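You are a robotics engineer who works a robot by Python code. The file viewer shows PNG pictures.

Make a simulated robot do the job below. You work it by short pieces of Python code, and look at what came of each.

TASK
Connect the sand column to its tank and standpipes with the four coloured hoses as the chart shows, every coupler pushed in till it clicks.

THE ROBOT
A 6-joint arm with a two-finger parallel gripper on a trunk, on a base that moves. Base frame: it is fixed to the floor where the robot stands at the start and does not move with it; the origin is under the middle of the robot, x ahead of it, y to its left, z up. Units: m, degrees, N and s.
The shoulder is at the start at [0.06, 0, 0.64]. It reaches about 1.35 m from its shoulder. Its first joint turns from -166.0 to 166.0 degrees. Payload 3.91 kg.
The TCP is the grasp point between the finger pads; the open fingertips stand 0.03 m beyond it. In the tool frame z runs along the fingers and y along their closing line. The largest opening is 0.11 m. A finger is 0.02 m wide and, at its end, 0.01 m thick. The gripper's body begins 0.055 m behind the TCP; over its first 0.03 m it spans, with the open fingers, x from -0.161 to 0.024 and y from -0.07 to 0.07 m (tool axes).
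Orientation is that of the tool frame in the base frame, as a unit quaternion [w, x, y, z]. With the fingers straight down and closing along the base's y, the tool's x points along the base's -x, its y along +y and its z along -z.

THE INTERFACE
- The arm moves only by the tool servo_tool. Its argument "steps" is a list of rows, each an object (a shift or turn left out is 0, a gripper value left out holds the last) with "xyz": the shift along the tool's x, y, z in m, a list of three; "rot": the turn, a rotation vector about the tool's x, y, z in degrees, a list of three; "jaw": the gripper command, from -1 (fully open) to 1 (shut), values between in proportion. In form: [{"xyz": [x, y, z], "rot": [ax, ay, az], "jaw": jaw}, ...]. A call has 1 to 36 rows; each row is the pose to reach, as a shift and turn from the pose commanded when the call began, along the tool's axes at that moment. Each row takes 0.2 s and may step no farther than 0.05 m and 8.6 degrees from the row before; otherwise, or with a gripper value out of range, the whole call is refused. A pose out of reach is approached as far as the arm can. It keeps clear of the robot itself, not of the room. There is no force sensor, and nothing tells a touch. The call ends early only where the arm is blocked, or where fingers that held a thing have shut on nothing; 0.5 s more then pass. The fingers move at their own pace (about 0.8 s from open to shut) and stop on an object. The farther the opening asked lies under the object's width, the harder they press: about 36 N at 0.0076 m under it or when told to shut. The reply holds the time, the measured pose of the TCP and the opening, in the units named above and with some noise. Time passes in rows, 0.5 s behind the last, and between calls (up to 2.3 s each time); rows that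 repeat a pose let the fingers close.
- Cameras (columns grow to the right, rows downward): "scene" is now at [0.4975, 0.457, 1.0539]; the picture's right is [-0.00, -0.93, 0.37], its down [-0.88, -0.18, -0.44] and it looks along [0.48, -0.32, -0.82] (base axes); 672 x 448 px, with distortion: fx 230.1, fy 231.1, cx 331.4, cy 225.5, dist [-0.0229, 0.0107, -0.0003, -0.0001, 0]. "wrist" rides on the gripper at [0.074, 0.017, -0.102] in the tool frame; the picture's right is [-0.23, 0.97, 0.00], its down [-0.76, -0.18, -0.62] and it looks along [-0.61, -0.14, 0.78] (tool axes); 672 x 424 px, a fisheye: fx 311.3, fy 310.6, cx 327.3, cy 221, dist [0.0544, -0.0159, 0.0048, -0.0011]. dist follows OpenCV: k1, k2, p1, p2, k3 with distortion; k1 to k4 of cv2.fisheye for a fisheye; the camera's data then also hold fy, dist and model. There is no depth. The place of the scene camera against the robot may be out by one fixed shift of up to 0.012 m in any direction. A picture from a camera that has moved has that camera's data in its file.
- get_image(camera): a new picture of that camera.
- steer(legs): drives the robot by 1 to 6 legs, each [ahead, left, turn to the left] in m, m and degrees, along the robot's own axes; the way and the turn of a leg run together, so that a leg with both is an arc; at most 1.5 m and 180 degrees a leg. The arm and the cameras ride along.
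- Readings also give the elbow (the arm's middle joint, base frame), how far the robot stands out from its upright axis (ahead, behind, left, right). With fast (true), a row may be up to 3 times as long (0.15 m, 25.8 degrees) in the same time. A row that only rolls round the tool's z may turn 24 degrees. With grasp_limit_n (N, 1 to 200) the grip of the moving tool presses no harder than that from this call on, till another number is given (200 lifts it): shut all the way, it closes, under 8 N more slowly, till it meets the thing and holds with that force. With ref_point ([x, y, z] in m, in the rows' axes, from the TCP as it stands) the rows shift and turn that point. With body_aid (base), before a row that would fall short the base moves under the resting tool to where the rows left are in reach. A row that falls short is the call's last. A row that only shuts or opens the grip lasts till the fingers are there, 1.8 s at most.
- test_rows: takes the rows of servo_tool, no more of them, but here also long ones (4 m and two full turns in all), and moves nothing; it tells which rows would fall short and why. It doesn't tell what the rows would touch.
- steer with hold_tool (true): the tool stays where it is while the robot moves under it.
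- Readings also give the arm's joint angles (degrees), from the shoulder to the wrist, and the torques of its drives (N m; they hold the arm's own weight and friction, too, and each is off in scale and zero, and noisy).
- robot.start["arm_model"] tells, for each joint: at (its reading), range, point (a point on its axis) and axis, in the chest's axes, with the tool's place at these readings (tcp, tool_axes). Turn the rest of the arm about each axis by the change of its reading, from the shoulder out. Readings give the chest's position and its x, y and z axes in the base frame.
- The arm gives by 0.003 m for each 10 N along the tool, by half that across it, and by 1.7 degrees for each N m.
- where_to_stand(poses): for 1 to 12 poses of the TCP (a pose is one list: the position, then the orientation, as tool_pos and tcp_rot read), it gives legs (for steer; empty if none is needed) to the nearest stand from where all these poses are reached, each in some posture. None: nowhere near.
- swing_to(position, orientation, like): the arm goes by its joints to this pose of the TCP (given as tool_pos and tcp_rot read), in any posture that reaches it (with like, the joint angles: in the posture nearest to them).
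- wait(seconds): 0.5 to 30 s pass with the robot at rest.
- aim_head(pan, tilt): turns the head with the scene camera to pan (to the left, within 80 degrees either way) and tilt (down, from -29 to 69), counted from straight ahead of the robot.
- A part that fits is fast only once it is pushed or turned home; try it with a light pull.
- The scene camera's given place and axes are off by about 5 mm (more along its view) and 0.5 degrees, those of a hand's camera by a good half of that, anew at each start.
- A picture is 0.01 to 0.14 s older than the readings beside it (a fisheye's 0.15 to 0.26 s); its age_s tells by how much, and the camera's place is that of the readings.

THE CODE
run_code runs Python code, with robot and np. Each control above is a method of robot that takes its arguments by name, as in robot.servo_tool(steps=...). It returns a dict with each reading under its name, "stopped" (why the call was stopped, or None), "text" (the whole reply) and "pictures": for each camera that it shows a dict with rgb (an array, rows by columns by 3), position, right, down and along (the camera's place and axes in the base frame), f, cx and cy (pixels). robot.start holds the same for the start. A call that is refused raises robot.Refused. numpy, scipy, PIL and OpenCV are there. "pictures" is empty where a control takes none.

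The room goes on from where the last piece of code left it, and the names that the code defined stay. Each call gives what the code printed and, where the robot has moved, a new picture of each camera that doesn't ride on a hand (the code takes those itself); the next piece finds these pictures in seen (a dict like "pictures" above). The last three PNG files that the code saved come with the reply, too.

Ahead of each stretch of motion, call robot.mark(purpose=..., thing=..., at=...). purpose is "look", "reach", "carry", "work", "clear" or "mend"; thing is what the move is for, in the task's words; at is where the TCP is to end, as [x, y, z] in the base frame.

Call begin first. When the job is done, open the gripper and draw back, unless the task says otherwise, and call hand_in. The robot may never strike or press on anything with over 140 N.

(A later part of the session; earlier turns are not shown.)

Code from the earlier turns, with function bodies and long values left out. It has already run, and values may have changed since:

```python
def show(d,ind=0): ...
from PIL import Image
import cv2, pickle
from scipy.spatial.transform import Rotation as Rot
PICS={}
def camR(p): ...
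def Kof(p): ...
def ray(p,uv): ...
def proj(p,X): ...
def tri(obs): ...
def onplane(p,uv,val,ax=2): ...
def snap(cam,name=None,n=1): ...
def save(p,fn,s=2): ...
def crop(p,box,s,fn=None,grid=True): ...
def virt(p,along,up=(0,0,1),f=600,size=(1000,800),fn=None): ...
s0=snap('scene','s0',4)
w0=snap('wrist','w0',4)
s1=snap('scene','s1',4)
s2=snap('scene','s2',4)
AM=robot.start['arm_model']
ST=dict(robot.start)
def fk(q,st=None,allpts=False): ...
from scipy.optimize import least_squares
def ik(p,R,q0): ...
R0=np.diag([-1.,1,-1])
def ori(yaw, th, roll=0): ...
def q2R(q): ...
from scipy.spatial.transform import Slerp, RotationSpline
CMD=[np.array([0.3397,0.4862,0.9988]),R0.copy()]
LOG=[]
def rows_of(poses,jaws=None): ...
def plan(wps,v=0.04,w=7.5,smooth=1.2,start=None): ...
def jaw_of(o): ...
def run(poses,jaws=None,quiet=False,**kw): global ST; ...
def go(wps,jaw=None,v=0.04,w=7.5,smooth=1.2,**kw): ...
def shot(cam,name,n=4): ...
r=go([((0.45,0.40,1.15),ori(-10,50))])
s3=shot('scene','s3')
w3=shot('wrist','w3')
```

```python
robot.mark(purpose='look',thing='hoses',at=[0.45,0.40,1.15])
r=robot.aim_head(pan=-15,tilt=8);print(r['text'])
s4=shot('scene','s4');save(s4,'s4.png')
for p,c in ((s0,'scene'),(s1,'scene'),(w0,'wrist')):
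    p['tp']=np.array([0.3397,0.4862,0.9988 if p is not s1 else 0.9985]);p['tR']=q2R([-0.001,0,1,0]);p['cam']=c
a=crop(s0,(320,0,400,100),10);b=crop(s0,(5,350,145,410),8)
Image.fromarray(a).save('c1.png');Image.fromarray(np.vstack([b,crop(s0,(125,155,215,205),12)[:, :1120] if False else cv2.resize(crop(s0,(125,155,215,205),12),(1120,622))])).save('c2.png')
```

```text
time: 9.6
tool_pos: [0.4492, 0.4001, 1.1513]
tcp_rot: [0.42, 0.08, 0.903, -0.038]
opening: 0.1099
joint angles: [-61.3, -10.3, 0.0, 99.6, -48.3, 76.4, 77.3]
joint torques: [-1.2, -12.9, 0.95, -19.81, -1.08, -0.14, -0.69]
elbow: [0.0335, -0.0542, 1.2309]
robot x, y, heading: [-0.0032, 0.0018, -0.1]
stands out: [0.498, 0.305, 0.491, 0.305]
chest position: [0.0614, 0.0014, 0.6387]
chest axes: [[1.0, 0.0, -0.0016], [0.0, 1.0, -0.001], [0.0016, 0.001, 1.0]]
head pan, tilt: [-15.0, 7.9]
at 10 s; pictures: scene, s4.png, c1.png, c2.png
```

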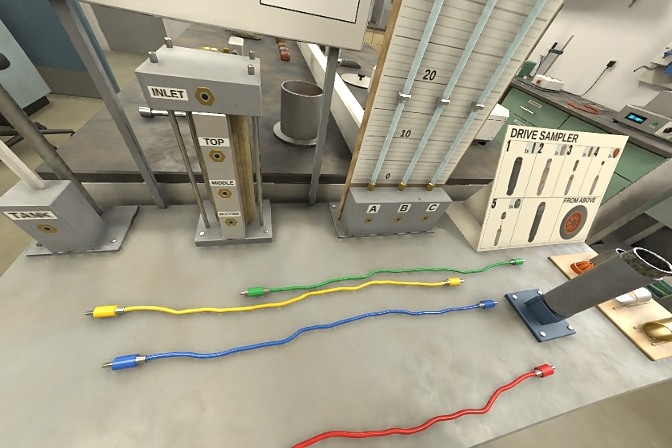

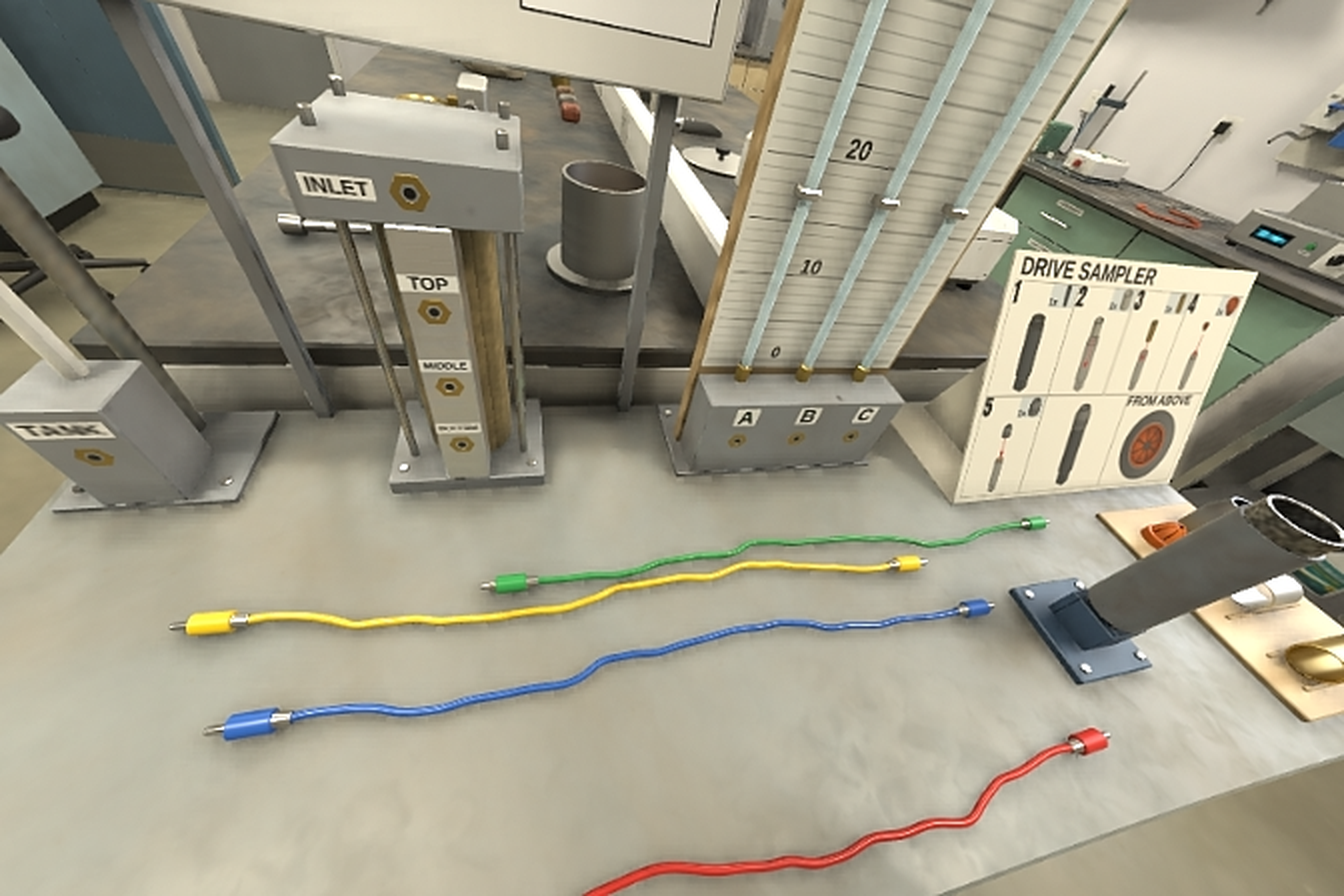

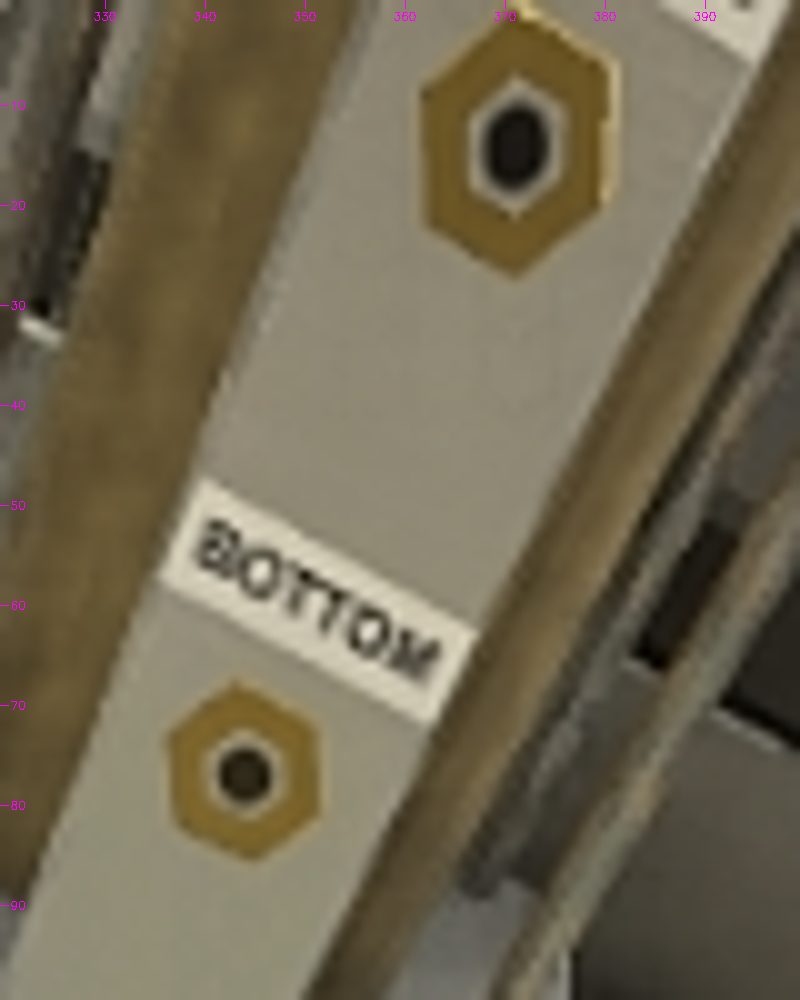

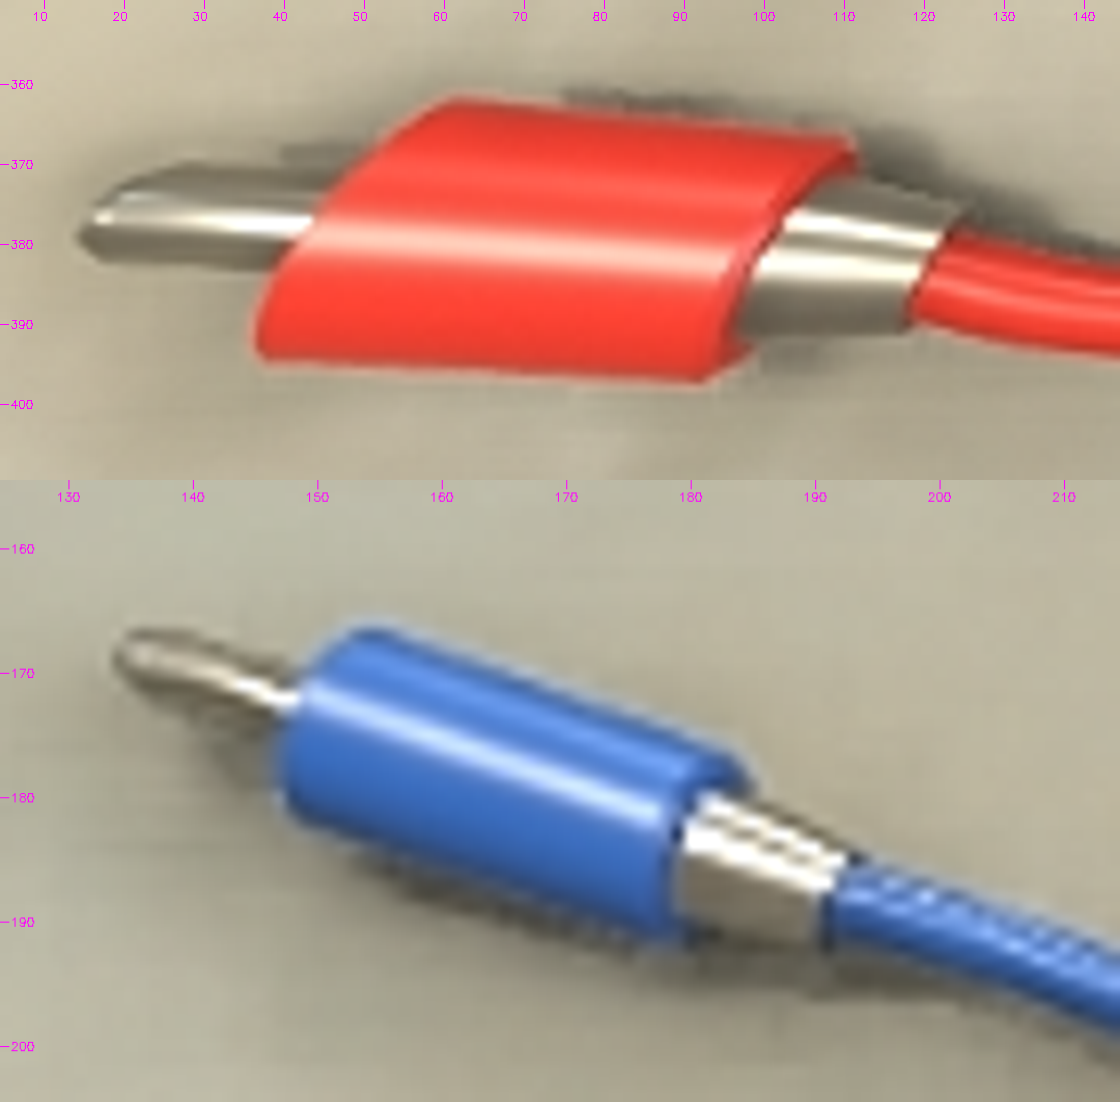

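```python
YAW=-10.3
def axes(yaw): 
    a=np.radians(yaw);return np.array([np.cos(a),np.sin(a),0]),np.array([-np.sin(a),np.cos(a),0]),np.array([0,0,1.])
def rect(p,X,half=0.02,res=0.0002,yaw=None):
    n,l,u=axes(YAW if yaw is None else yaw);g=np.arange(-half,half+1e-9,res);a,b=np.meshgrid(g,g)
    P=X-a[...,None]*l-b[...,None]*u;m=proj(p,P.reshape(-1,3)).reshape(*a.shape,2).astype(np.float32)
    return cv2.remap(p['rgb'],m[...,0],m[...,1],cv2.INTER_CUBIC),P,a,b
def findsock(p,uv,X0,ret=False):
    n,l,u=axes(YAW);d=ray(p,uv);o=np.array(p['position']);X=o+d*((X0-o)@n)/(d@n)
    for it in range(5):
        im,P,a,b=rect(p,X);f=im.astype(float)
        ch=(f[...,0]-f[...,2])/(f.sum(2)+10);rr=np.hypot(a,b)
        hi=np.median(ch[(rr>.007)&(rr<.009)]) if it>1 else np.percentile(ch[rr<.015],85);lo=np.median(ch[(rr>.014)&(rr<.017)])
        w=np.clip(((ch-lo)/(hi-lo)-.3)/.4,0,1)*(rr<0.016)
        if it>1: w[rr<0.008]=1
        X=(P*w[...,None]).sum((0,1))/w.sum()
    if ret: return proj(p,X),rect(p,X)[0]
    return proj(p,X)
raw={'BOTTOM':dict(s0=(689,155),s1=(396,67),s3=(613,857),s4=(461,444),w3=(701,138)),
'MIDDLE':dict(s0=(743,29),s3=(611,788),s4=(450,387),w3=(717,210)),
'TOP':dict(s3=(608,712),s4=(434,312),w3=(734,289)),
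'INLET':dict(s3=(605,617),s4=(410,192),w3=(753,387)),
'TANK':dict(s3=(282,861),s4=(94,457),w3=(996,95)),
'A':dict(s0=(993,331),s1=(632,396),s3=(954,862),s4=(737,440),w3=(402,211)),
'B':dict(s0=(1057,364),s1=(667,439),s3=(1044,862),s4=(796,438),w3=(339,234)),
'C':dict(s0=(1115,395),s1=(695,475),s3=(1134,863),s4=(850,437),w3=(283,257))}
SO={};SOCK={};tiles=[]
for k,d in raw.items():
    X,_=tri([(PICS[n],np.array(uv)/2-.25) for n,uv in d.items()]);SO[k]={}
    for n,uv in d.items():
        SO[k][n],im=findsock(PICS[n],np.array(uv)/2-.25,X,True);im=im.copy();cv2.circle(im,(100,100),2,(255,0,0),-1);cv2.putText(im,k+n,(2,14),0,.5,(255,0,255));tiles.append(im)
    SOCK[k],e=tri([(PICS[n],uv) for n,uv in SO[k].items()]);print(k,SOCK[k],np.array(e).tolist())
def sheet(t,nc,fn):
    t=list(t)
    while len(t)%nc:t.append(np.zeros_like(t[0]))
    Image.fromarray(np.vstack([np.hstack(t[i:i+nc]) for i in range(0,len(t),nc)])).save(fn)
sheet(tiles,7,'t.png')
```

```text
BOTTOM [0.8124 0.3762 0.8981] [[0.5, 2.8], [2.3, 2.7], [0.8, -0.6], [2.1, 1.4], [6.1, 1.5]]
MIDDLE [0.8117 0.3756 0.9682] [[1.0, 4.3], [1.3, -0.3], [2.7, 1.8], [5.8, 2.2]]
TOP [0.8154 0.3744 1.0348] [[1.9, -0.3], [4.0, 2.9], [5.3, 1.4]]
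INLET [0.8156 0.3744 1.1152] [[2.1, -0.1], [4.9, 4.3], [5.3, 1.9]]
TANK [0.8559 0.6396 0.8979] [[2.7, -0.2], [5.9, 2.1], [5.0, 2.5]]
A [0.768  0.0931 0.8855] [[-1.2, 1.8], [0.9, 0.6], [-0.1, -1.4], [1.2, 0.9], [3.0, 0.3]]
B [0.7553 0.0192 0.8856] [[-1.4, 1.5], [0.7, 0.5], [-0.4, -1.3], [1.1, 0.8], [2.4, 0.3]]
C [ 0.7425 -0.0547  0.8858] [[-1.5, 1.2], [0.7, 0.3], [-0.6, -1.2], [0.9, 0.7], [1.7, 0.3]]
at 10 s; pictures: t.png
```

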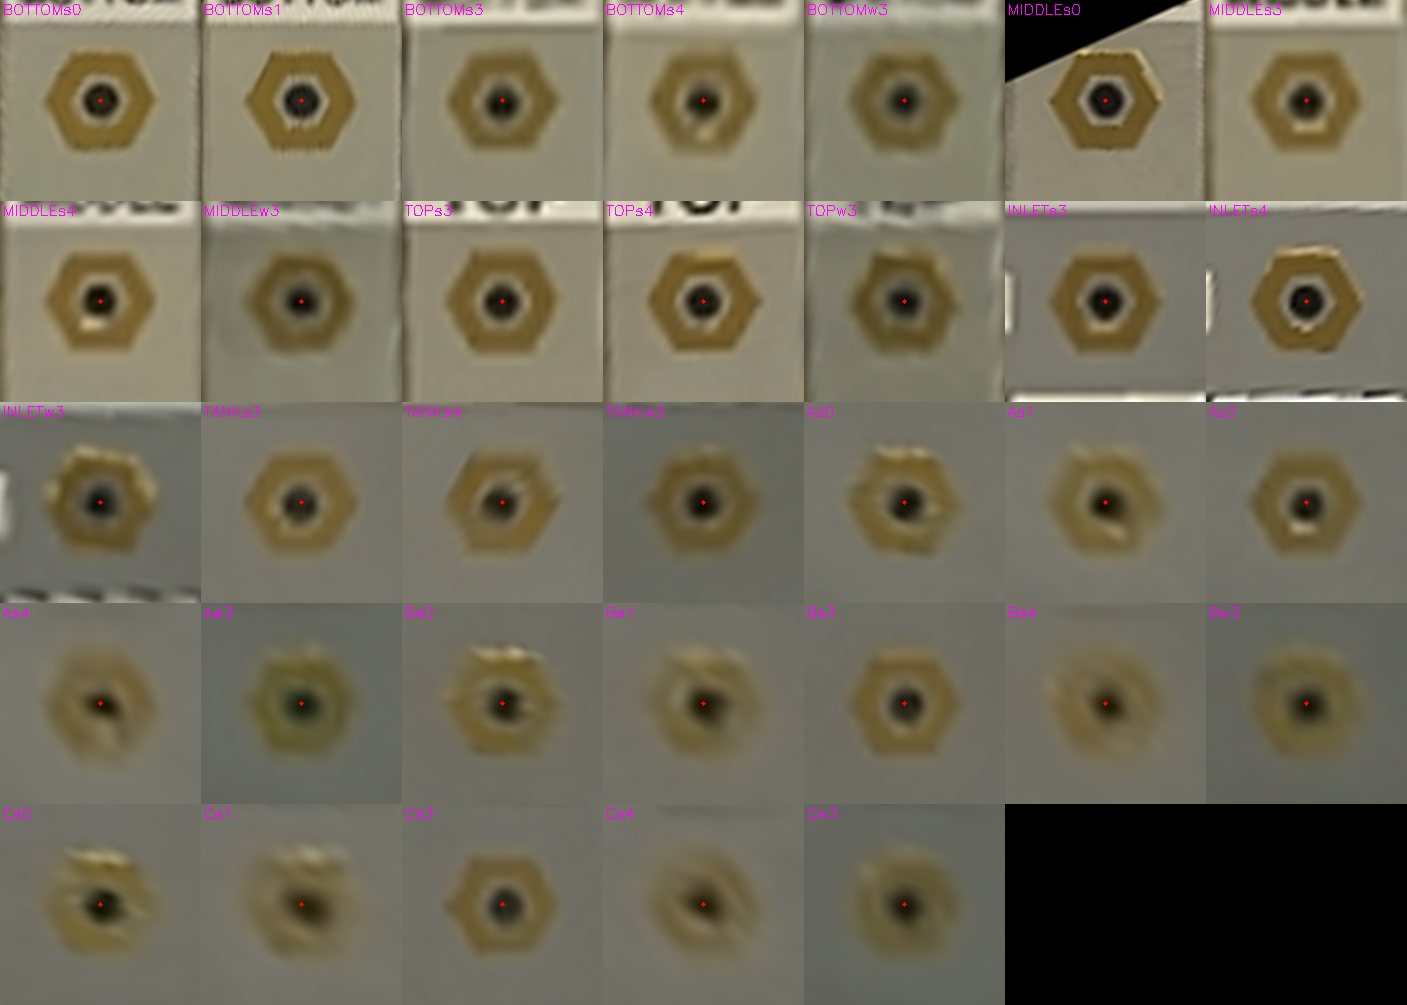

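```python
from scipy import ndimage as ndi
def colour(rgb,c):
    f=rgb.astype(float);R_,G,B=f[...,0],f[...,1],f[...,2]
    return {'r':R_-(G+B)/2,'g':G-(R_+B)/2,'b':B-(R_*.7+G*.3),'y':(R_+G)/2-B}[c]
def edgepts(p,uv,c,half=45,rad=None,frac=.5):
    s=4;x0,y0=int(uv[0])-half,int(uv[1])-half
    im=np.array(Image.fromarray(p['rgb']).crop((x0,y0,x0+2*half,y0+2*half)).resize((2*half*s,2*half*s),Image.BICUBIC))
    v=colour(im,c);cc=half*s;hi=np.percentile(v[cc-3*s:cc+3*s,cc-3*s:cc+3*s],60);lo=np.median(v[im.sum(2)>0])
    m=(v>lo+(hi-lo)*frac).astype(np.uint8)
    m=cv2.morphologyEx(m,cv2.MORPH_OPEN,np.ones((3,3),np.uint8))
    lab,n=ndi.label(m);ids=[i for i in np.unique(lab[cc-3*s:cc+3*s,cc-2*s:cc+2*s]) if i]
    m=np.isin(lab,ids).astype(np.uint8);pts=np.argwhere(m)[:,::-1].astype(np.int32)
    h=np.zeros_like(m);cv2.fillConvexPoly(h,cv2.convexHull(pts),1)
    ct=cv2.findContours(h,cv2.RETR_EXTERNAL,cv2.CHAIN_APPROX_NONE)[0][0][:,0]
    ct=ct[np.linspace(0,len(ct)-1,40).astype(int)]
    return (ct+.5)/s-.5+[x0,y0]
TH=np.linspace(0,2*np.pi,48,endpoint=False);PH=np.linspace(0,2*np.pi,180,endpoint=False);NN=np.c_[np.cos(PH),np.sin(PH)]
def dirv(yaw,pit=0): a,b=np.radians([yaw,pit]);return np.array([np.cos(a)*np.cos(b),np.sin(a)*np.cos(b),np.sin(b)])
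def circ(C,a,r):
    e1=np.cross(a,[0.01,0.02,1.]);e1/=np.linalg.norm(e1);e2=np.cross(a,e1);return C+r*(np.outer(np.cos(TH),e1)+np.outer(np.sin(TH),e2))
def cylres(p,E,C,a,r,L):
    Q=proj(p,np.vstack([circ(C+a*L/2,a,r),circ(C-a*L/2,a,r)]));h=(Q@NN.T).max(0)
    return (E@NN.T-h).max(1)
rawc={'gL':dict(s0=(685,361),s1=(292,281),s4=(511,584),w3=(614,11)),
'gR':dict(s0=(1267,599),s1=(728,633),s4=(1037,523),w3=(69,262)),
'yL':dict(s0=(310,218),s4=(210,623)),
'yR':dict(s0=(1128,571),s1=(657,604),s4=(908,563),w3=(162,175)),
'bL':dict(s0=(330,358),s4=(251,724)),
'bR':dict(s0=(1198,658),s1=(675,672),s4=(975,608),w3=(82,178)),
'rL':dict(s0=(148,760),w0=(790,426)),
'rR':dict(s1=(678,817),s4=(1091,741),w0=(26,487))}
CE={k:{n:edgepts(PICS[n],np.array(uv)/2,k[0]) for n,uv in d.items()} for k,d in rawc.items()}
C0={k:np.r_[tri([(PICS[n],np.array(uv)/2) for n,uv in d.items()])[0][:2],80 if k[1]=='L' else -100] for k,d in rawc.items()}
CAL=np.zeros(21)
def cal(p,c=None):
    c=CAL if c is None else c
    q=dict(p);Rm=camR(p)
    if p['cam']=='scene': t,w,sh,k=c[0:3],c[3:6],c[6:9],c[15:18]
    else: t,w,sh,k=c[9:12],c[12:15],np.zeros(3),c[18:21]
    q['position']=np.array(p['position'])+Rm@t*1e-3+sh*1e-3
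    R2=Rm@Rot.from_rotvec(w,degrees=True).as_matrix();q['right'],q['down'],q['along']=R2.T
    q['f']=p['f']*(1+k[0]/100);q['fy']=p['fy']*(1+k[0]/100);q['cx']=p['cx']+k[1];q['cy']=p['cy']+k[2]
    return q
SIG=np.r_[4,4,7,.5,.5,.5,6,6,6,2.5,2.5,4,.3,.3,.3,.5,1.5,1.5,.5,1.5,1.5]
sk=list(SO);ck=list(CE)
def f(x,v=False):
    c=x[:21];S=x[21:45].reshape(8,3)*1e-3;Cc=x[45:69].reshape(8,3);z,r_,L=x[69:72]*1e-3
    P={n:cal(PICS[n],c) for n in ['s0','s1','s3','s4','w0','w3']};res=[c/SIG]
    for i,k in enumerate(sk):
        for n,uv in SO[k].items():
            e=proj(P[n],S[i])-uv;res.append(e/.25)
            if v: print(k,n,np.round(e,2),end='; ')
    for i,k in enumerate(ck):
        for n,E in CE[k].items():
            e=cylres(P[n],E,np.r_[Cc[i,:2]*1e-3,z],dirv(Cc[i,2]),r_,L);res.append(e/1.5)
            if v: print(k,n,np.round(e.std(),2),end='; ')
    return np.concatenate(res)
x0=np.r_[CAL,np.ravel([SOCK[k] for k in sk])*1e3,np.ravel([C0[k]*[1e3,1e3,1] for k in ck]),845,9,32]
s=least_squares(f,x0,loss='soft_l1',diff_step=None,max_nfev=40);f(s.x,True);x=s.x
sd=np.sqrt(np.diag(np.linalg.inv(s.jac.T@s.jac)))
print('\ncal',x[:21],'\nsd',sd[:21]);CAL=x[:21].copy()
for i,k in enumerate(sk): SOCK[k]=x[21+3*i:24+3*i]*1e-3;print(k,SOCK[k],sd[21+3*i:24+3*i])
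CP={}
for i,k in enumerate(ck): CP[k]=x[45+3*i:48+3*i]*[1e-3,1e-3,1];print(k,CP[k])
print(x[69:],sd[69:])
```

```text
BOTTOM s0 [0.17 0.15]; BOTTOM s1 [-0.07 -0.18]; BOTTOM s3 [-0.   -0.02]; BOTTOM s4 [ 0.07 -0.01]; BOTTOM w3 [-0.03  0.01]; MIDDLE s0 [0.13 0.09]; MIDDLE s3 [-0.12 -0.03]; MIDDLE s4 [-0.07 -0.04]; MIDDLE w3 [ 0.03 -0.02]; TOP s3 [-0.07  0.02]; TOP s4 [ 0.05 -0.02]; TOP w3 [-0.01  0.  ]; INLET s3 [-0.06  0.06]; INLET s4 [ 0.03 -0.09]; INLET w3 [-0.04 -0.05]; TANK s3 [-0.03 -0.02]; TANK s4 [0.02 0.02]; TANK w3 [-0.    0.02]; A s0 [0.09 0.11]; A s1 [-0.12 -0.01]; A s3 [-0.01 -0.04]; A s4 [-0.16 -0.03]; A w3 [-0.05  0.06]; B s0 [0.05 0.1 ]; B s1 [-0.19  0.03]; B s3 [ 0.03 -0.01]; B s4 [-0.11 -0.15]; B w3 [0.02 0.08]; C s0 [0. 0.]; C s1 [-0.27 -0.09]; C s3 [0.17 0.04]; C s4 [-0.16 -0.26]; C w3 [0.01 0.08]; gL s0 0.24; gL s1 0.39; gL s4 0.23; gL w3 0.33; gR s0 1.36; gR s1 18.25; gR s4 1.18; gR w3 1.17; yL s0 0.58; yL s4 0.53; yR s0 1.1; yR s1 0.78; yR s4 0.67; yR w3 0.66; bL s0 0.34; bL s4 0.51; bR s0 1.14; bR s1 1.11; bR s4 0.98; bR w3 0.91; rL s0 0.34; rL w0 0.22; rR s1 0.74; rR s4 0.86; rR w0 0.79; 
cal [-0.119  -2.3464  7.9183  0.055   0.1474  0.0313 -5.183  -9.5046 -3.7534  1.0105  0.7848 -3.1513 -0.2999 -0.2907  0.1146 -0.4893 -1.3425 -0.7488 -0.0245
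  0.6987  0.0931] 
sd [0.7566 0.8322 1.2696 0.0601 0.0576 0.0236 1.1287 3.0644 2.0562 2.7338 1.6616 2.3598 0.2548 0.2394 0.0675 0.2616 0.4214 0.3871 0.3565 1.4095 1.1258]
BOTTOM [0.8138 0.364  0.8928] [2.1413 3.017  2.1981]
MIDDLE [0.8141 0.3643 0.9628] [2.059  3.0094 2.0977]
TOP [0.814  0.3642 1.0331] [2.3361 3.0119 2.0877]
INLET [0.814  0.3643 1.1134] [2.4406 3.0069 2.0757]
TANK [0.8595 0.6312 0.8925] [2.6534 3.5129 2.6447]
A [0.7652 0.0826 0.8835] [2.122  3.2462 2.2026]
B [0.7525 0.0087 0.8837] [2.1408 3.3778 2.2056]
C [ 0.7399 -0.0654  0.8837] [2.1767 3.5635 2.2103]
gL [ 0.693   0.3431 80.4208]
gR [   0.5888   -0.2789 -122.6298]
yL [ 0.7242  0.5627 80.1582]
yR [   0.5923   -0.0649 -101.1541]
bL [ 0.6388  0.527  79.9284]
bR [  0.5267  -0.0993 -99.4733]
rL [ 0.4823  0.5273 82.3192]
rR [  0.396   -0.1076 -97.219 ]
[832.2725   7.2843  24.133 ] [2.2224 0.0938 0.3227]
at 10 s; pictures: none, as the robot has not moved
```

```python
YAW=-9.7
P={n:cal(PICS[n]) for n in ['s0','s1','s3','s4','w0','w3']}
for k,n in [('rL','s0'),('bL','s0'),('yL','s0'),('gL','s0'),('gL','s1'),('rL','w0')]:
    s=least_squares(lambda x:cylres(P[n],CE[k][n],np.r_[x[:2]*1e-3,.8323],dirv(x[2]),x[3]*1e-3,x[4]*1e-3),np.r_[CP[k]*[1e3,1e3,1],8,26],loss='soft_l1',f_scale=.3)
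    print(k,n,s.x,s.fun.std())
tiles=[]
def overlay(p,pts_list,c,half=25,s=6,label=''):
    x0,y0=int(c[0])-half,int(c[1])-half;im=crop(p,(x0,y0,x0+2*half,y0+2*half),s,grid=False).copy()
    for pts,col in pts_list:
        for u in np.array(pts).reshape(-1,2): cv2.circle(im,(int((u[0]-x0+.5)*s),int((u[1]-y0+.5)*s)),1,col,-1)
    cv2.putText(im,label,(2,14),0,.5,(255,0,255));return im
for k in ck:
    for n in CE[k]:
        C=np.r_[CP[k][:2],.8323];a=dirv(CP[k][2])
        tiles.append(overlay(P[n],[(CE[k][n],(255,0,255)),(proj(P[n],np.vstack([circ(C+a*.012,a,.0073),circ(C-a*.012,a,.0073)])[::3]),(0,0,0))],proj(P[n],C),20,6,k+n))
sheet(tiles,6,'t.png')
# pin tip and ferrule of red
for nm,uv in [('tip',(16.5,376.5)),('pin a',(33,370)),('pin b',(27,382.7)),('fer',(121,384.5)),('fer a',(124,378)),('fer b',(118,390))]: print(nm,(onplane(P['s0'],uv,.8323)-np.r_[CP['rL'][:2],.8323])@np.array(axes(CP['rL'][2])).T)
for nm,uv in [('p1',(1009,591)),('p2',(1075,578)),('p3',(1151,664)),('p4',(1079,682)),('card1',(955,502)),('card2',(1171,484)),('tray',(1096,514))]: print(nm,onplane(P['s4'],np.array(uv)/2,.827))
print('tube top',tri([(P['s4'],(1300/2,520/2)),(P['s1'],(888/2,729/2))]))
print('card top',tri([(P['s4'],(1016/2,251/2)),(P['s1'],(877/2,455/2)),(P['w3'],(252/2,476/2))]),tri([(P['s4'],(1257/2,272/2)),(P['s1'],(906/2,573/2)),(P['w3'],(85/2,512/2))]))
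# finger outline
def T2W(p,X): return np.array(X)@p['tR'].T+p['tp']
pts=[[sx*.01,sy*.055,z] for sx in(-1,1) for sy in(-1,1) for z in (.03,.02,.01,0,-.01,-.02,-.03)]
u=proj(P['w0'],T2W(w0,pts))
sheet([overlay(P['w0'],[(u,(255,0,0))],(200,235),60,6),overlay(P['w0'],[(u,(255,0,0))],(470,185),60,6)],2,'f.png')
```

```text
rL s0 [482.3794 527.1967  82.2007   7.9318  24.6306] 0.2569171475620796
bL s0 [638.7798 526.9072  79.9809   7.5462  23.3805] 0.21752581645079008
yL s0 [724.1625 562.7637  78.5381   7.0932  21.8719] 0.3384636917433344
gL s0 [693.2202 342.7649  80.2027   6.7639  23.4843] 0.16940816292532598
gL s1 [692.9448 342.9403  79.6154   6.9984  25.27  ] 0.12847239756168286
rL w0 [482.183  527.0621  82.2205   7.1137  24.3484] 0.13209253334002452
tip [0.0267 0.0003 0.    ]
pin a [ 0.0219 -0.0031  0.    ]
pin b [0.0206 0.0028 0.    ]
fer [-0.0235  0.0006  0.    ]
fer a [-0.0233 -0.0028  0.    ]
fer b [-0.0233  0.0035  0.    ]
p1 [ 0.5268 -0.1662  0.827 ]
p2 [ 0.511  -0.2709  0.827 ]
p3 [ 0.4143 -0.2565  0.827 ]
p4 [ 0.4316 -0.153   0.827 ]
card1 [ 0.6429 -0.2039  0.827 ]
card2 [ 0.568  -0.6183  0.827 ]
tray [ 0.5673 -0.4098  0.827 ]
tube top (array([ 0.4718, -0.1904,  1.0364]), [array([1.3, 1. ]), array([-0.1, -0.9])])
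card top (array([ 0.7857, -0.2155,  1.091 ]), [array([ 1.2, -0.9]), array([ 0.8, -0. ]), array([ 0.2, -1.8])]) (array([ 0.7124, -0.6074,  1.0915]), [array([-0.3,  0.5]), array([ 0.1, -0.3]), array([-0.2,  0.2])])
at 10 s; pictures: t.png, f.png
```

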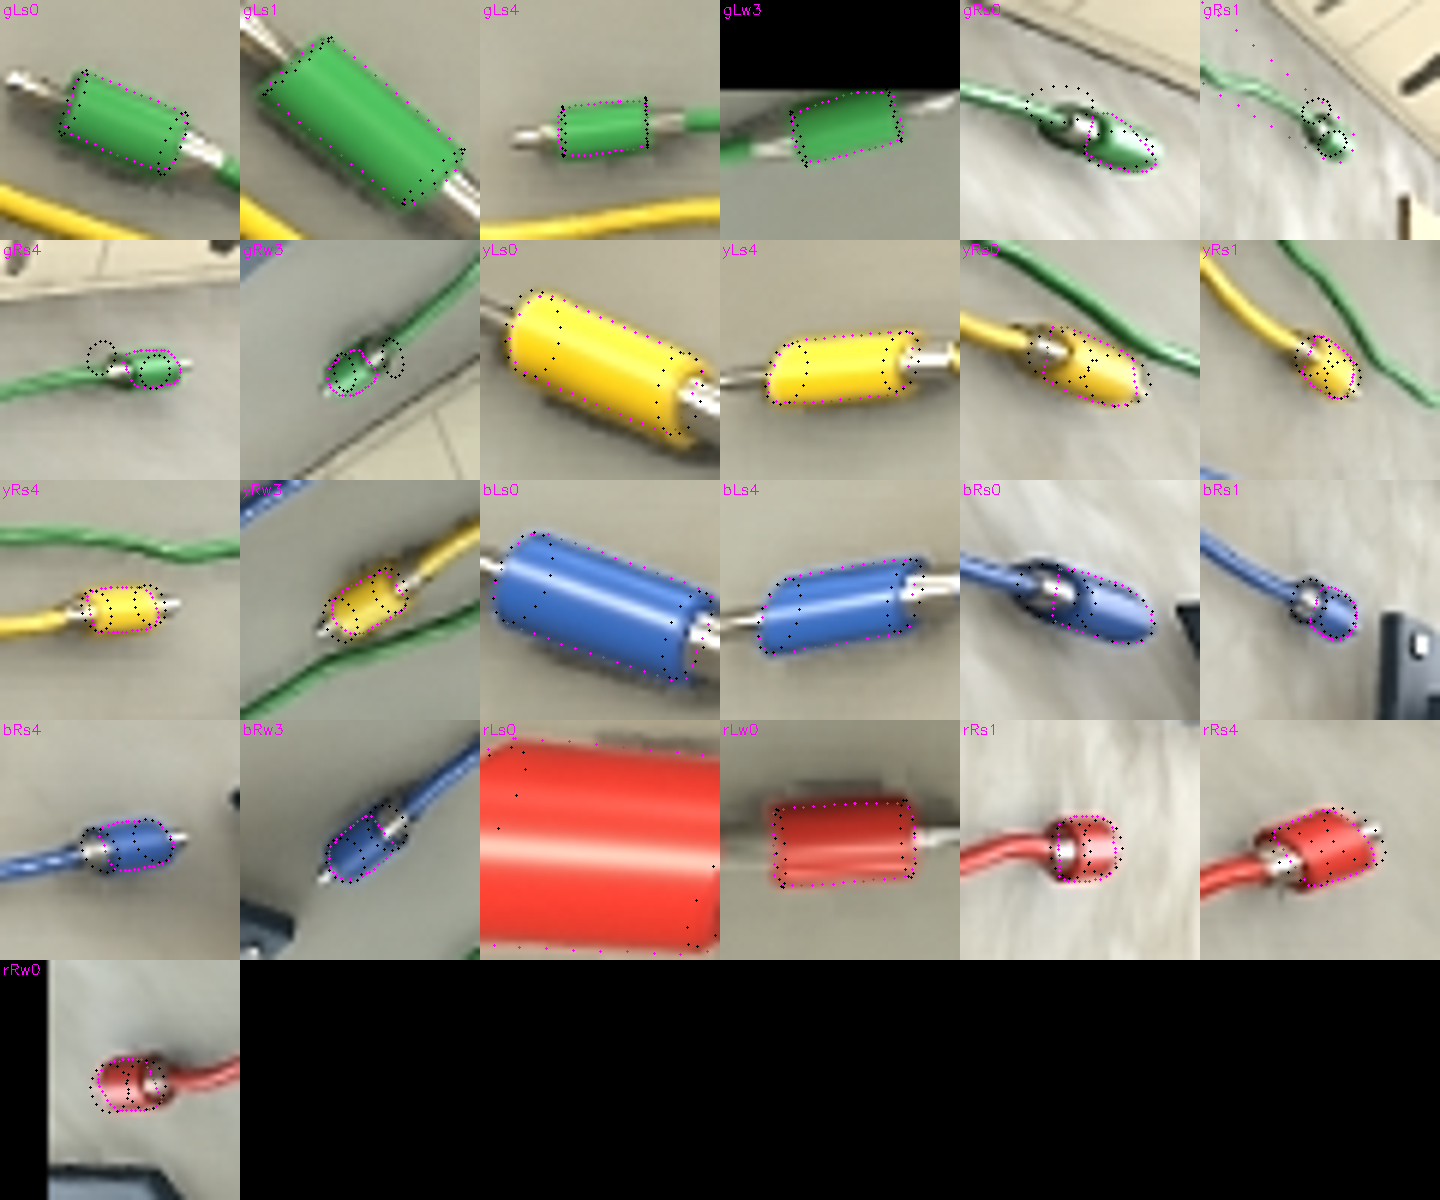

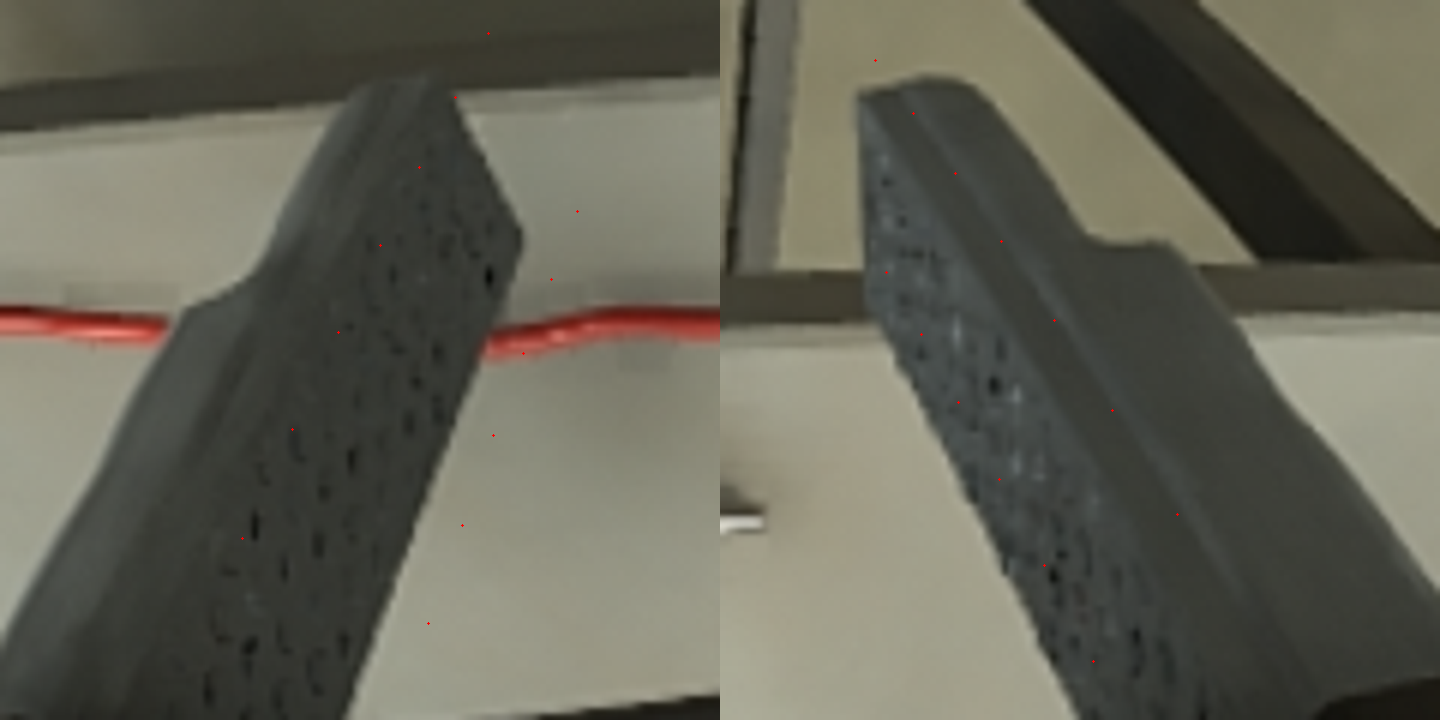

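```python
w3b=shot('wrist','w3b',10)
def toolcam(p):
    q=dict(p);R=p['tR'];q['position']=R.T@(np.array(p['position'])-p['tp'])
    for k in('right','down','along'): q[k]=R.T@np.array(p[k])
    return q
for p in (w0,w3b):
    q=toolcam(p);print(q['position'],q['right'],q['down'],q['along'])
for q in (toolcam(w0),toolcam(cal(w0))):
    print([onplane(q,uv,.024,0) for uv in [(130.7,326),(190.3,323.7),(405,299),(501,279.7)]])
    print([onplane(q,uv,y,1) for uv,y in [((212.8,186.5),-.055),((227,214.2),-.055),((432.3,139.8),.055),((433.8,175.3),.055)]])
    print([onplane(q,uv,x,0) for uv,x in [((212.8,186.5),.01),((227,214.2),-.01),((432.3,139.8),.01),((433.8,175.3),-.01)]])
def gam(im,g=.6): return (255*(im/255.)**g).astype(np.uint8)
Image.fromarray(gam(crop(w3b,(95,175,245,345),7))).save('a.png');Image.fromarray(gam(crop(w3b,(385,125,565,315),6))).save('b.png')
```

```text
[ 0.0751  0.0173 -0.1017] [-0.2289  0.9734 -0.0011] [-0.7598 -0.1793 -0.6251] [-0.6087 -0.1423  0.7806]
[ 0.0734  0.0174 -0.1006] [-0.2259  0.9742 -0.    ] [-0.7619 -0.1767 -0.6232] [-0.6071 -0.1408  0.7821]
[array([ 0.024 , -0.0473, -0.065 ]), array([ 0.024 , -0.0274, -0.0651]), array([ 0.024 ,  0.021 , -0.0653]), array([ 0.024 ,  0.0411, -0.0653])]
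[array([ 0.0119, -0.055 ,  0.0229]), array([-0.0057, -0.055 ,  0.0228]), array([0.0036, 0.055 , 0.04  ]), array([-0.0182,  0.055 ,  0.0407])]
[array([ 0.01  , -0.0572,  0.0266]), array([-0.01  , -0.0589,  0.0295]), array([0.01  , 0.0516, 0.0273]), array([-0.01  ,  0.0517,  0.0282])]
[array([ 0.024 , -0.0483, -0.0675]), array([ 0.024 , -0.0277, -0.0676]), array([ 0.024 ,  0.0219, -0.0678]), array([ 0.024 ,  0.0422, -0.0678])]
[array([ 0.0128, -0.055 ,  0.0196]), array([-0.0047, -0.055 ,  0.0194]), array([0.0041, 0.055 , 0.0366]), array([-0.018 ,  0.055 ,  0.0378])]
[array([ 0.01  , -0.0582,  0.0251]), array([-0.01  , -0.0598,  0.0274]), array([0.01  , 0.052 , 0.0251]), array([-0.01  ,  0.0519,  0.0257])]
at 10 s; pictures: a.png, b.png
```

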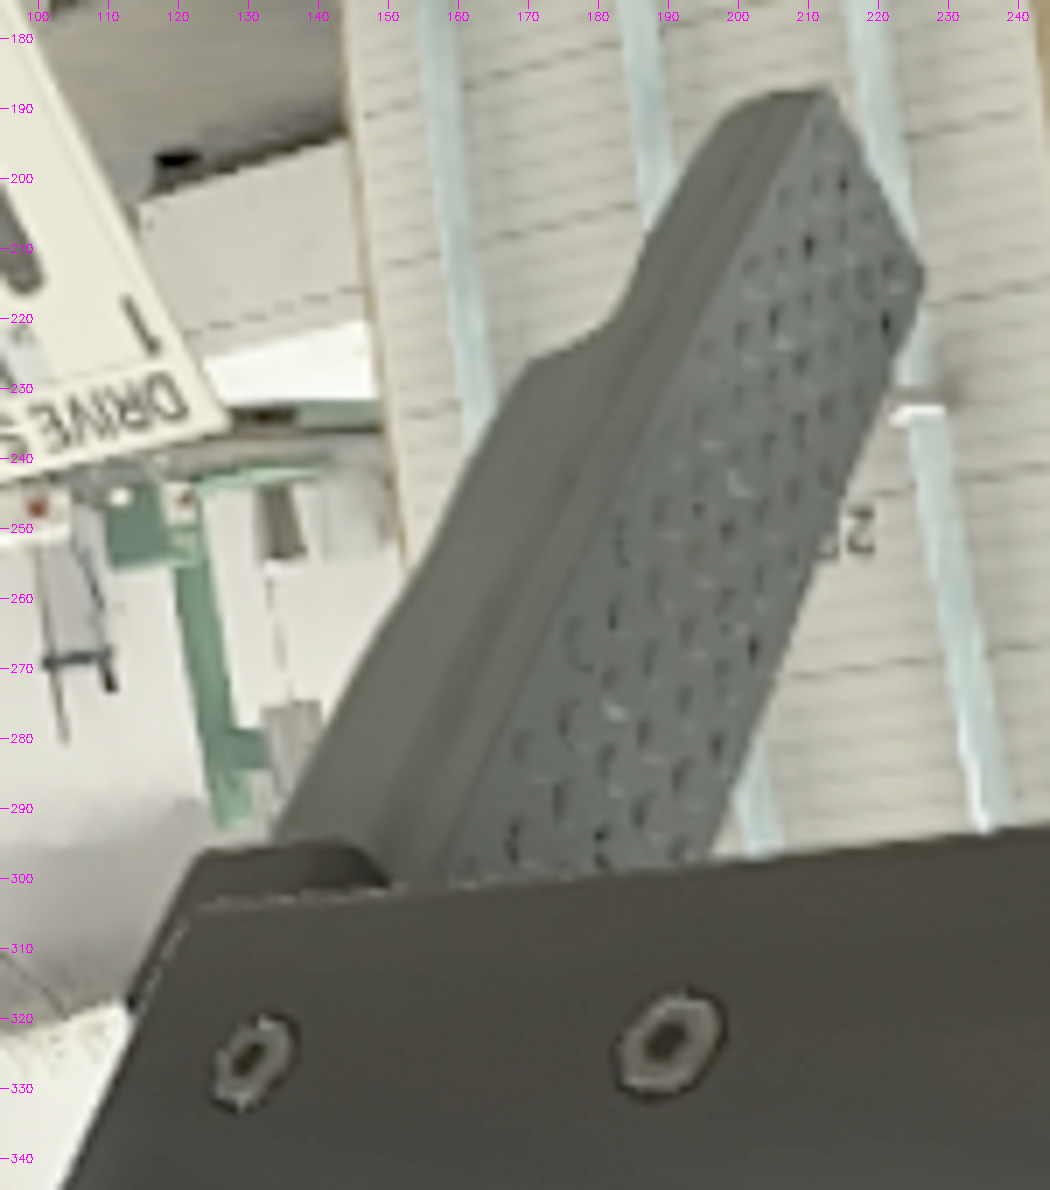

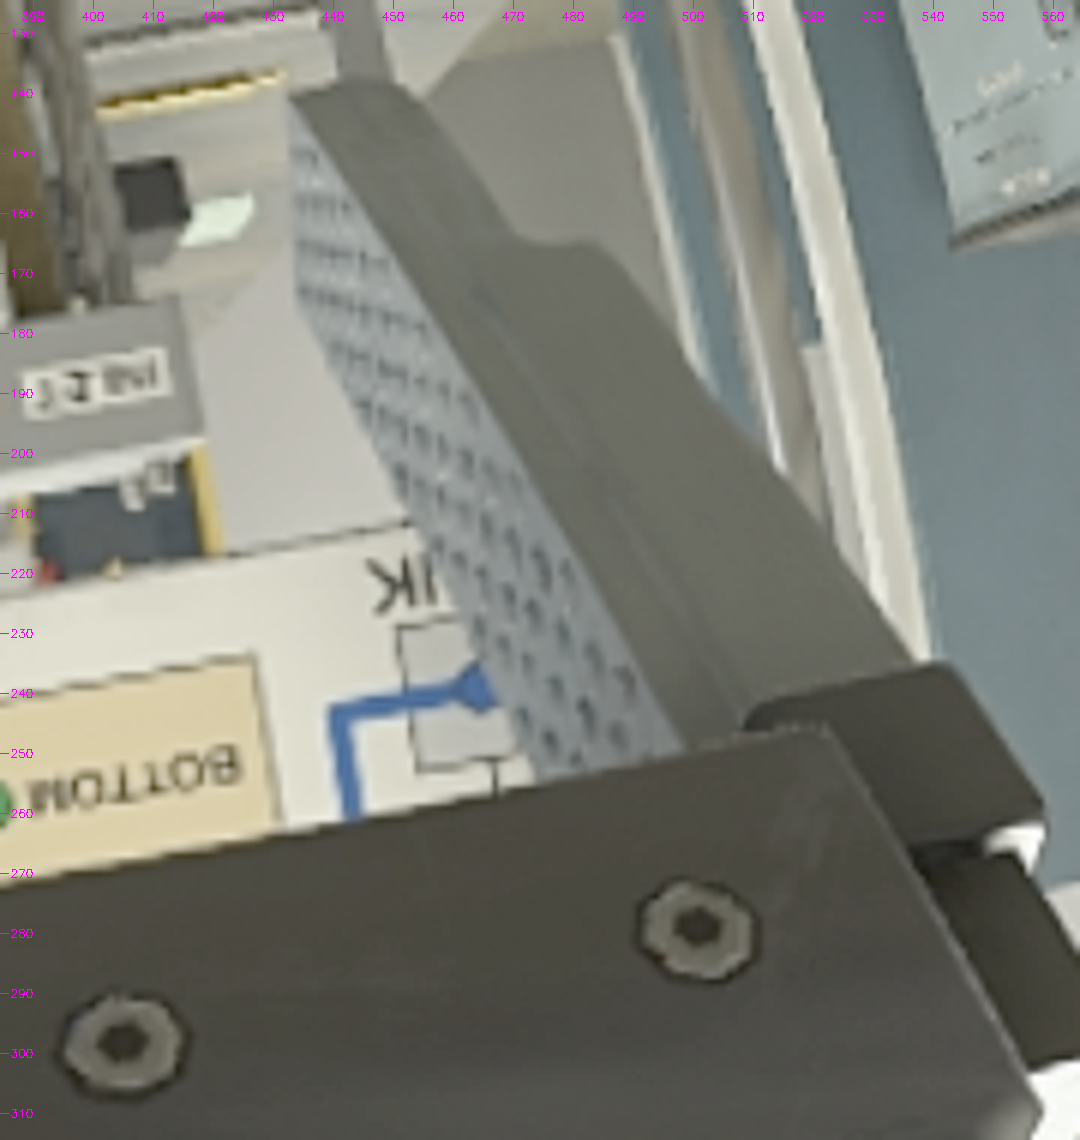

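```python
WN=dict(toolcam(w0));WN['position']=np.array([.074,.017,-.102])
def wcam(c):
    q=dict(WN);q['position']=WN['position']+c[:3]*1e-3;R2=camR(WN)@Rot.from_rotvec(c[3:6],degrees=True).as_matrix();q['right'],q['down'],q['along']=R2.T
    q['f']=WN['f']*(1+c[6]/100);q['fy']=WN['fy']*(1+c[6]/100);q['cx']=WN['cx']+c[7];q['cy']=WN['cy']+c[8];return q
GU=np.array([(130.0,325.6),(190.2,323.7),(404.8,298.6),(500.8,279.2),(122.3,303.8),(522,245.8),(212.6,187.2),(226.8,213.3),(432.2,140.6),(434,175),(159.5,300.5),(194.5,297),(498.5,249.3),(473.7,254.5)])
G0=np.array([24,44,24,-65,24,52,-55,10,55,30,-38,-20,-38,-20,10.]);GS=np.array([.7,9,9,9,.5,9,.7,.5,.3,.7,30,30,30,30,.5])
WS=np.array([2.5,2.5,3,.35,.35,.35,.4,1.2,1.2])
def gres(c,g):
    xs,y1,y2,zs,xp,yp,zp,hw,ho,zt,z1,z2,z3,z4,hb=g
    X=np.array([[xs,-y1,zs],[xs,-y2,zs],[xs,y2,zs],[xs,y1,zs],[xp,-yp,zp],[xp,yp,zp],[hw,-ho,zt],[-hw,-ho,zt],[hw,ho,zt],[-hw,ho,zt],[hb,-ho,z1],[-hb,-ho,z2],[hb,ho,z3],[-hb,ho,z4]])*1e-3
    return np.r_[((proj(wcam(c),X)-GU)/np.r_[[.3]*4,1,1,[.5]*8][:,None]).ravel(),(g-G0)/GS,c/WS]
s=least_squares(lambda x:gres(x[:9],x[9:]),np.r_[np.zeros(9),G0]);print(s.x,'\n',np.sqrt(np.diag(np.linalg.inv(s.jac.T@s.jac))),'\n',s.fun[:28])
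WC=s.x[:9].copy();GG=s.x[9:].copy()
```

```text
[  1.8317   3.2982   2.177   -0.148    0.0734  -0.137   -0.2229  -0.4468  -0.4382  24.5353  44.3578  24.208  -63.4567  23.6525  53.3559 -54.9916   9.2596
  55.1159  29.8751 -41.838  -26.6618 -41.9698 -26.3708   8.9245] 
 [0.5279 0.3439 0.8322 0.2194 0.1963 0.0643 0.3446 1.0175 1.0433 0.4087 0.422  0.2443 0.6507 0.3996 0.5602 0.561  0.144  0.2705 0.57   0.6053 0.6036 0.6119
 0.6071 0.1631] 
 [-0.3331  0.8162  0.3233 -0.998   0.2258 -0.2228 -0.0949  0.481  -0.7822  0.4168 -0.5663 -0.3604  0.0901 -1.5385  0.1749  1.8071  0.0414  0.9432 -0.4085
 -1.0244 -1.3631 -0.5798  1.5905  0.549  -1.0486  0.57    1.5508 -0.7299]
at 10 s; pictures: none, as the robot has not moved
```

```python
THT=42.
FT=np.array([-np.cos(np.radians(THT)),0,np.sin(np.radians(THT))]);UT=np.array([-np.sin(np.radians(THT)),0,-np.cos(np.radians(THT))]);LT=np.array([0,1.,0])
KT=np.array([.01,0,.03]);GT=KT+.0065*FT+.0062*UT
BT=np.array([FT,LT,UT])
def poseG(X,yaw,th=THT,G=None,roll=0):
    R=ori(yaw,th,roll);return np.array(X,float)-R@(GT if G is None else G),R
ZC=.8323
def chk(ps):
    q=np.array(ST['joint angles']);Q=[]
    for p,R in ps: q,e=ik(p,R,q);Q.append(q)
    Q=np.array(Q);print('qmin',Q.min(0).round(),'qmax',Q.max(0).round(),'max step',np.abs(np.diff(Q,axis=0)).max(0).round())
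X=np.r_[CP['gL'][:2],ZC];tp=poseG(X+[0,0,.05]-.005*dirv(80.3),80.3)
chk(plan([tp]))
robot.mark(purpose='reach',thing='green hose coupler',at=poseG(X,80.3)[0].tolist())
r=robot.aim_head(pan=80,tilt=15);print(r['text'])
if abs(r['head pan, tilt'][0]-80)<2:
    r=go([tp],jaw=jaw_of(.028));print(r['text'])
    w5=shot('wrist','w5',6);save(w5,'w5.png');print(toolcam(w5)['position'],toolcam(w5)['along'])
```

```text
qmin [-60. -13.   0. 100. -48.  32. -86.] qmax [-17.   6.   0. 113.  46.  74.  76.] max step [ 4.  3.  0.  3. 15.  8. 20.]
time: 11.7
tool_pos: [0.4492, 0.4001, 1.1513]
tcp_rot: [0.42, 0.08, 0.903, -0.038]
opening: 0.1099
joint angles: [-61.3, -10.3, 0.0, 99.6, -48.3, 76.4, 77.3]
joint torques: [-1.18, -12.8, 1.66, -19.95, -0.97, -0.21, -0.56]
elbow: [0.0335, -0.0542, 1.2309]
robot x, y, heading: [-0.0032, 0.0018, -0.1]
stands out: [0.49, 0.305, 0.505, 0.305]
chest position: [0.0614, 0.0014, 0.6387]
chest axes: [[1.0, 0.0, -0.0016], [0.0, 1.0, -0.001], [0.0016, 0.001, 1.0]]
head pan, tilt: [80.0, 15.0]
t 15.2 pos [0.6877, 0.3183, 0.905] err mm [-1.2 -1.  -0.1] deg [0.1  0.04 0.07] open 0.0278 stop None 
   q [-16.9, 5.6, 0.0, 106.7, 46.5, 55.9, -86.6] tau [-0.71, -28.91, 1.79, -19.41, 1.12, 0.06, -0.64]
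time: 15.2
tool_pos: [0.6877, 0.3183, 0.905]
tcp_rot: [0.274, -0.602, 0.713, 0.232]
opening: 0.0278
joint angles: [-16.9, 5.6, 0.0, 106.7, 46.5, 55.9, -86.6]
joint torques: [-0.71, -28.91, 1.79, -19.41, 1.12, 0.06, -0.64]
elbow: [0.159, 0.0299, 1.224]
joints allow a turn about the tool's z of: [260.0, -80.0]
robot x, y, heading: [-0.0032, 0.0018, -0.1]
stands out: [0.739, 0.305, 0.356, 0.305]
chest position: [0.062, 0.002, 0.6386]
chest axes: [[1.0, 0.0, -0.0034], [0.0, 1.0, -0.0008], [0.0034, 0.0008, 1.0]]
head pan, tilt: [80.1, 15.0]
[ 0.0733  0.0187 -0.1019] [-0.6075 -0.1423  0.7815]
at 15 s; pictures: scene, w5.png
```

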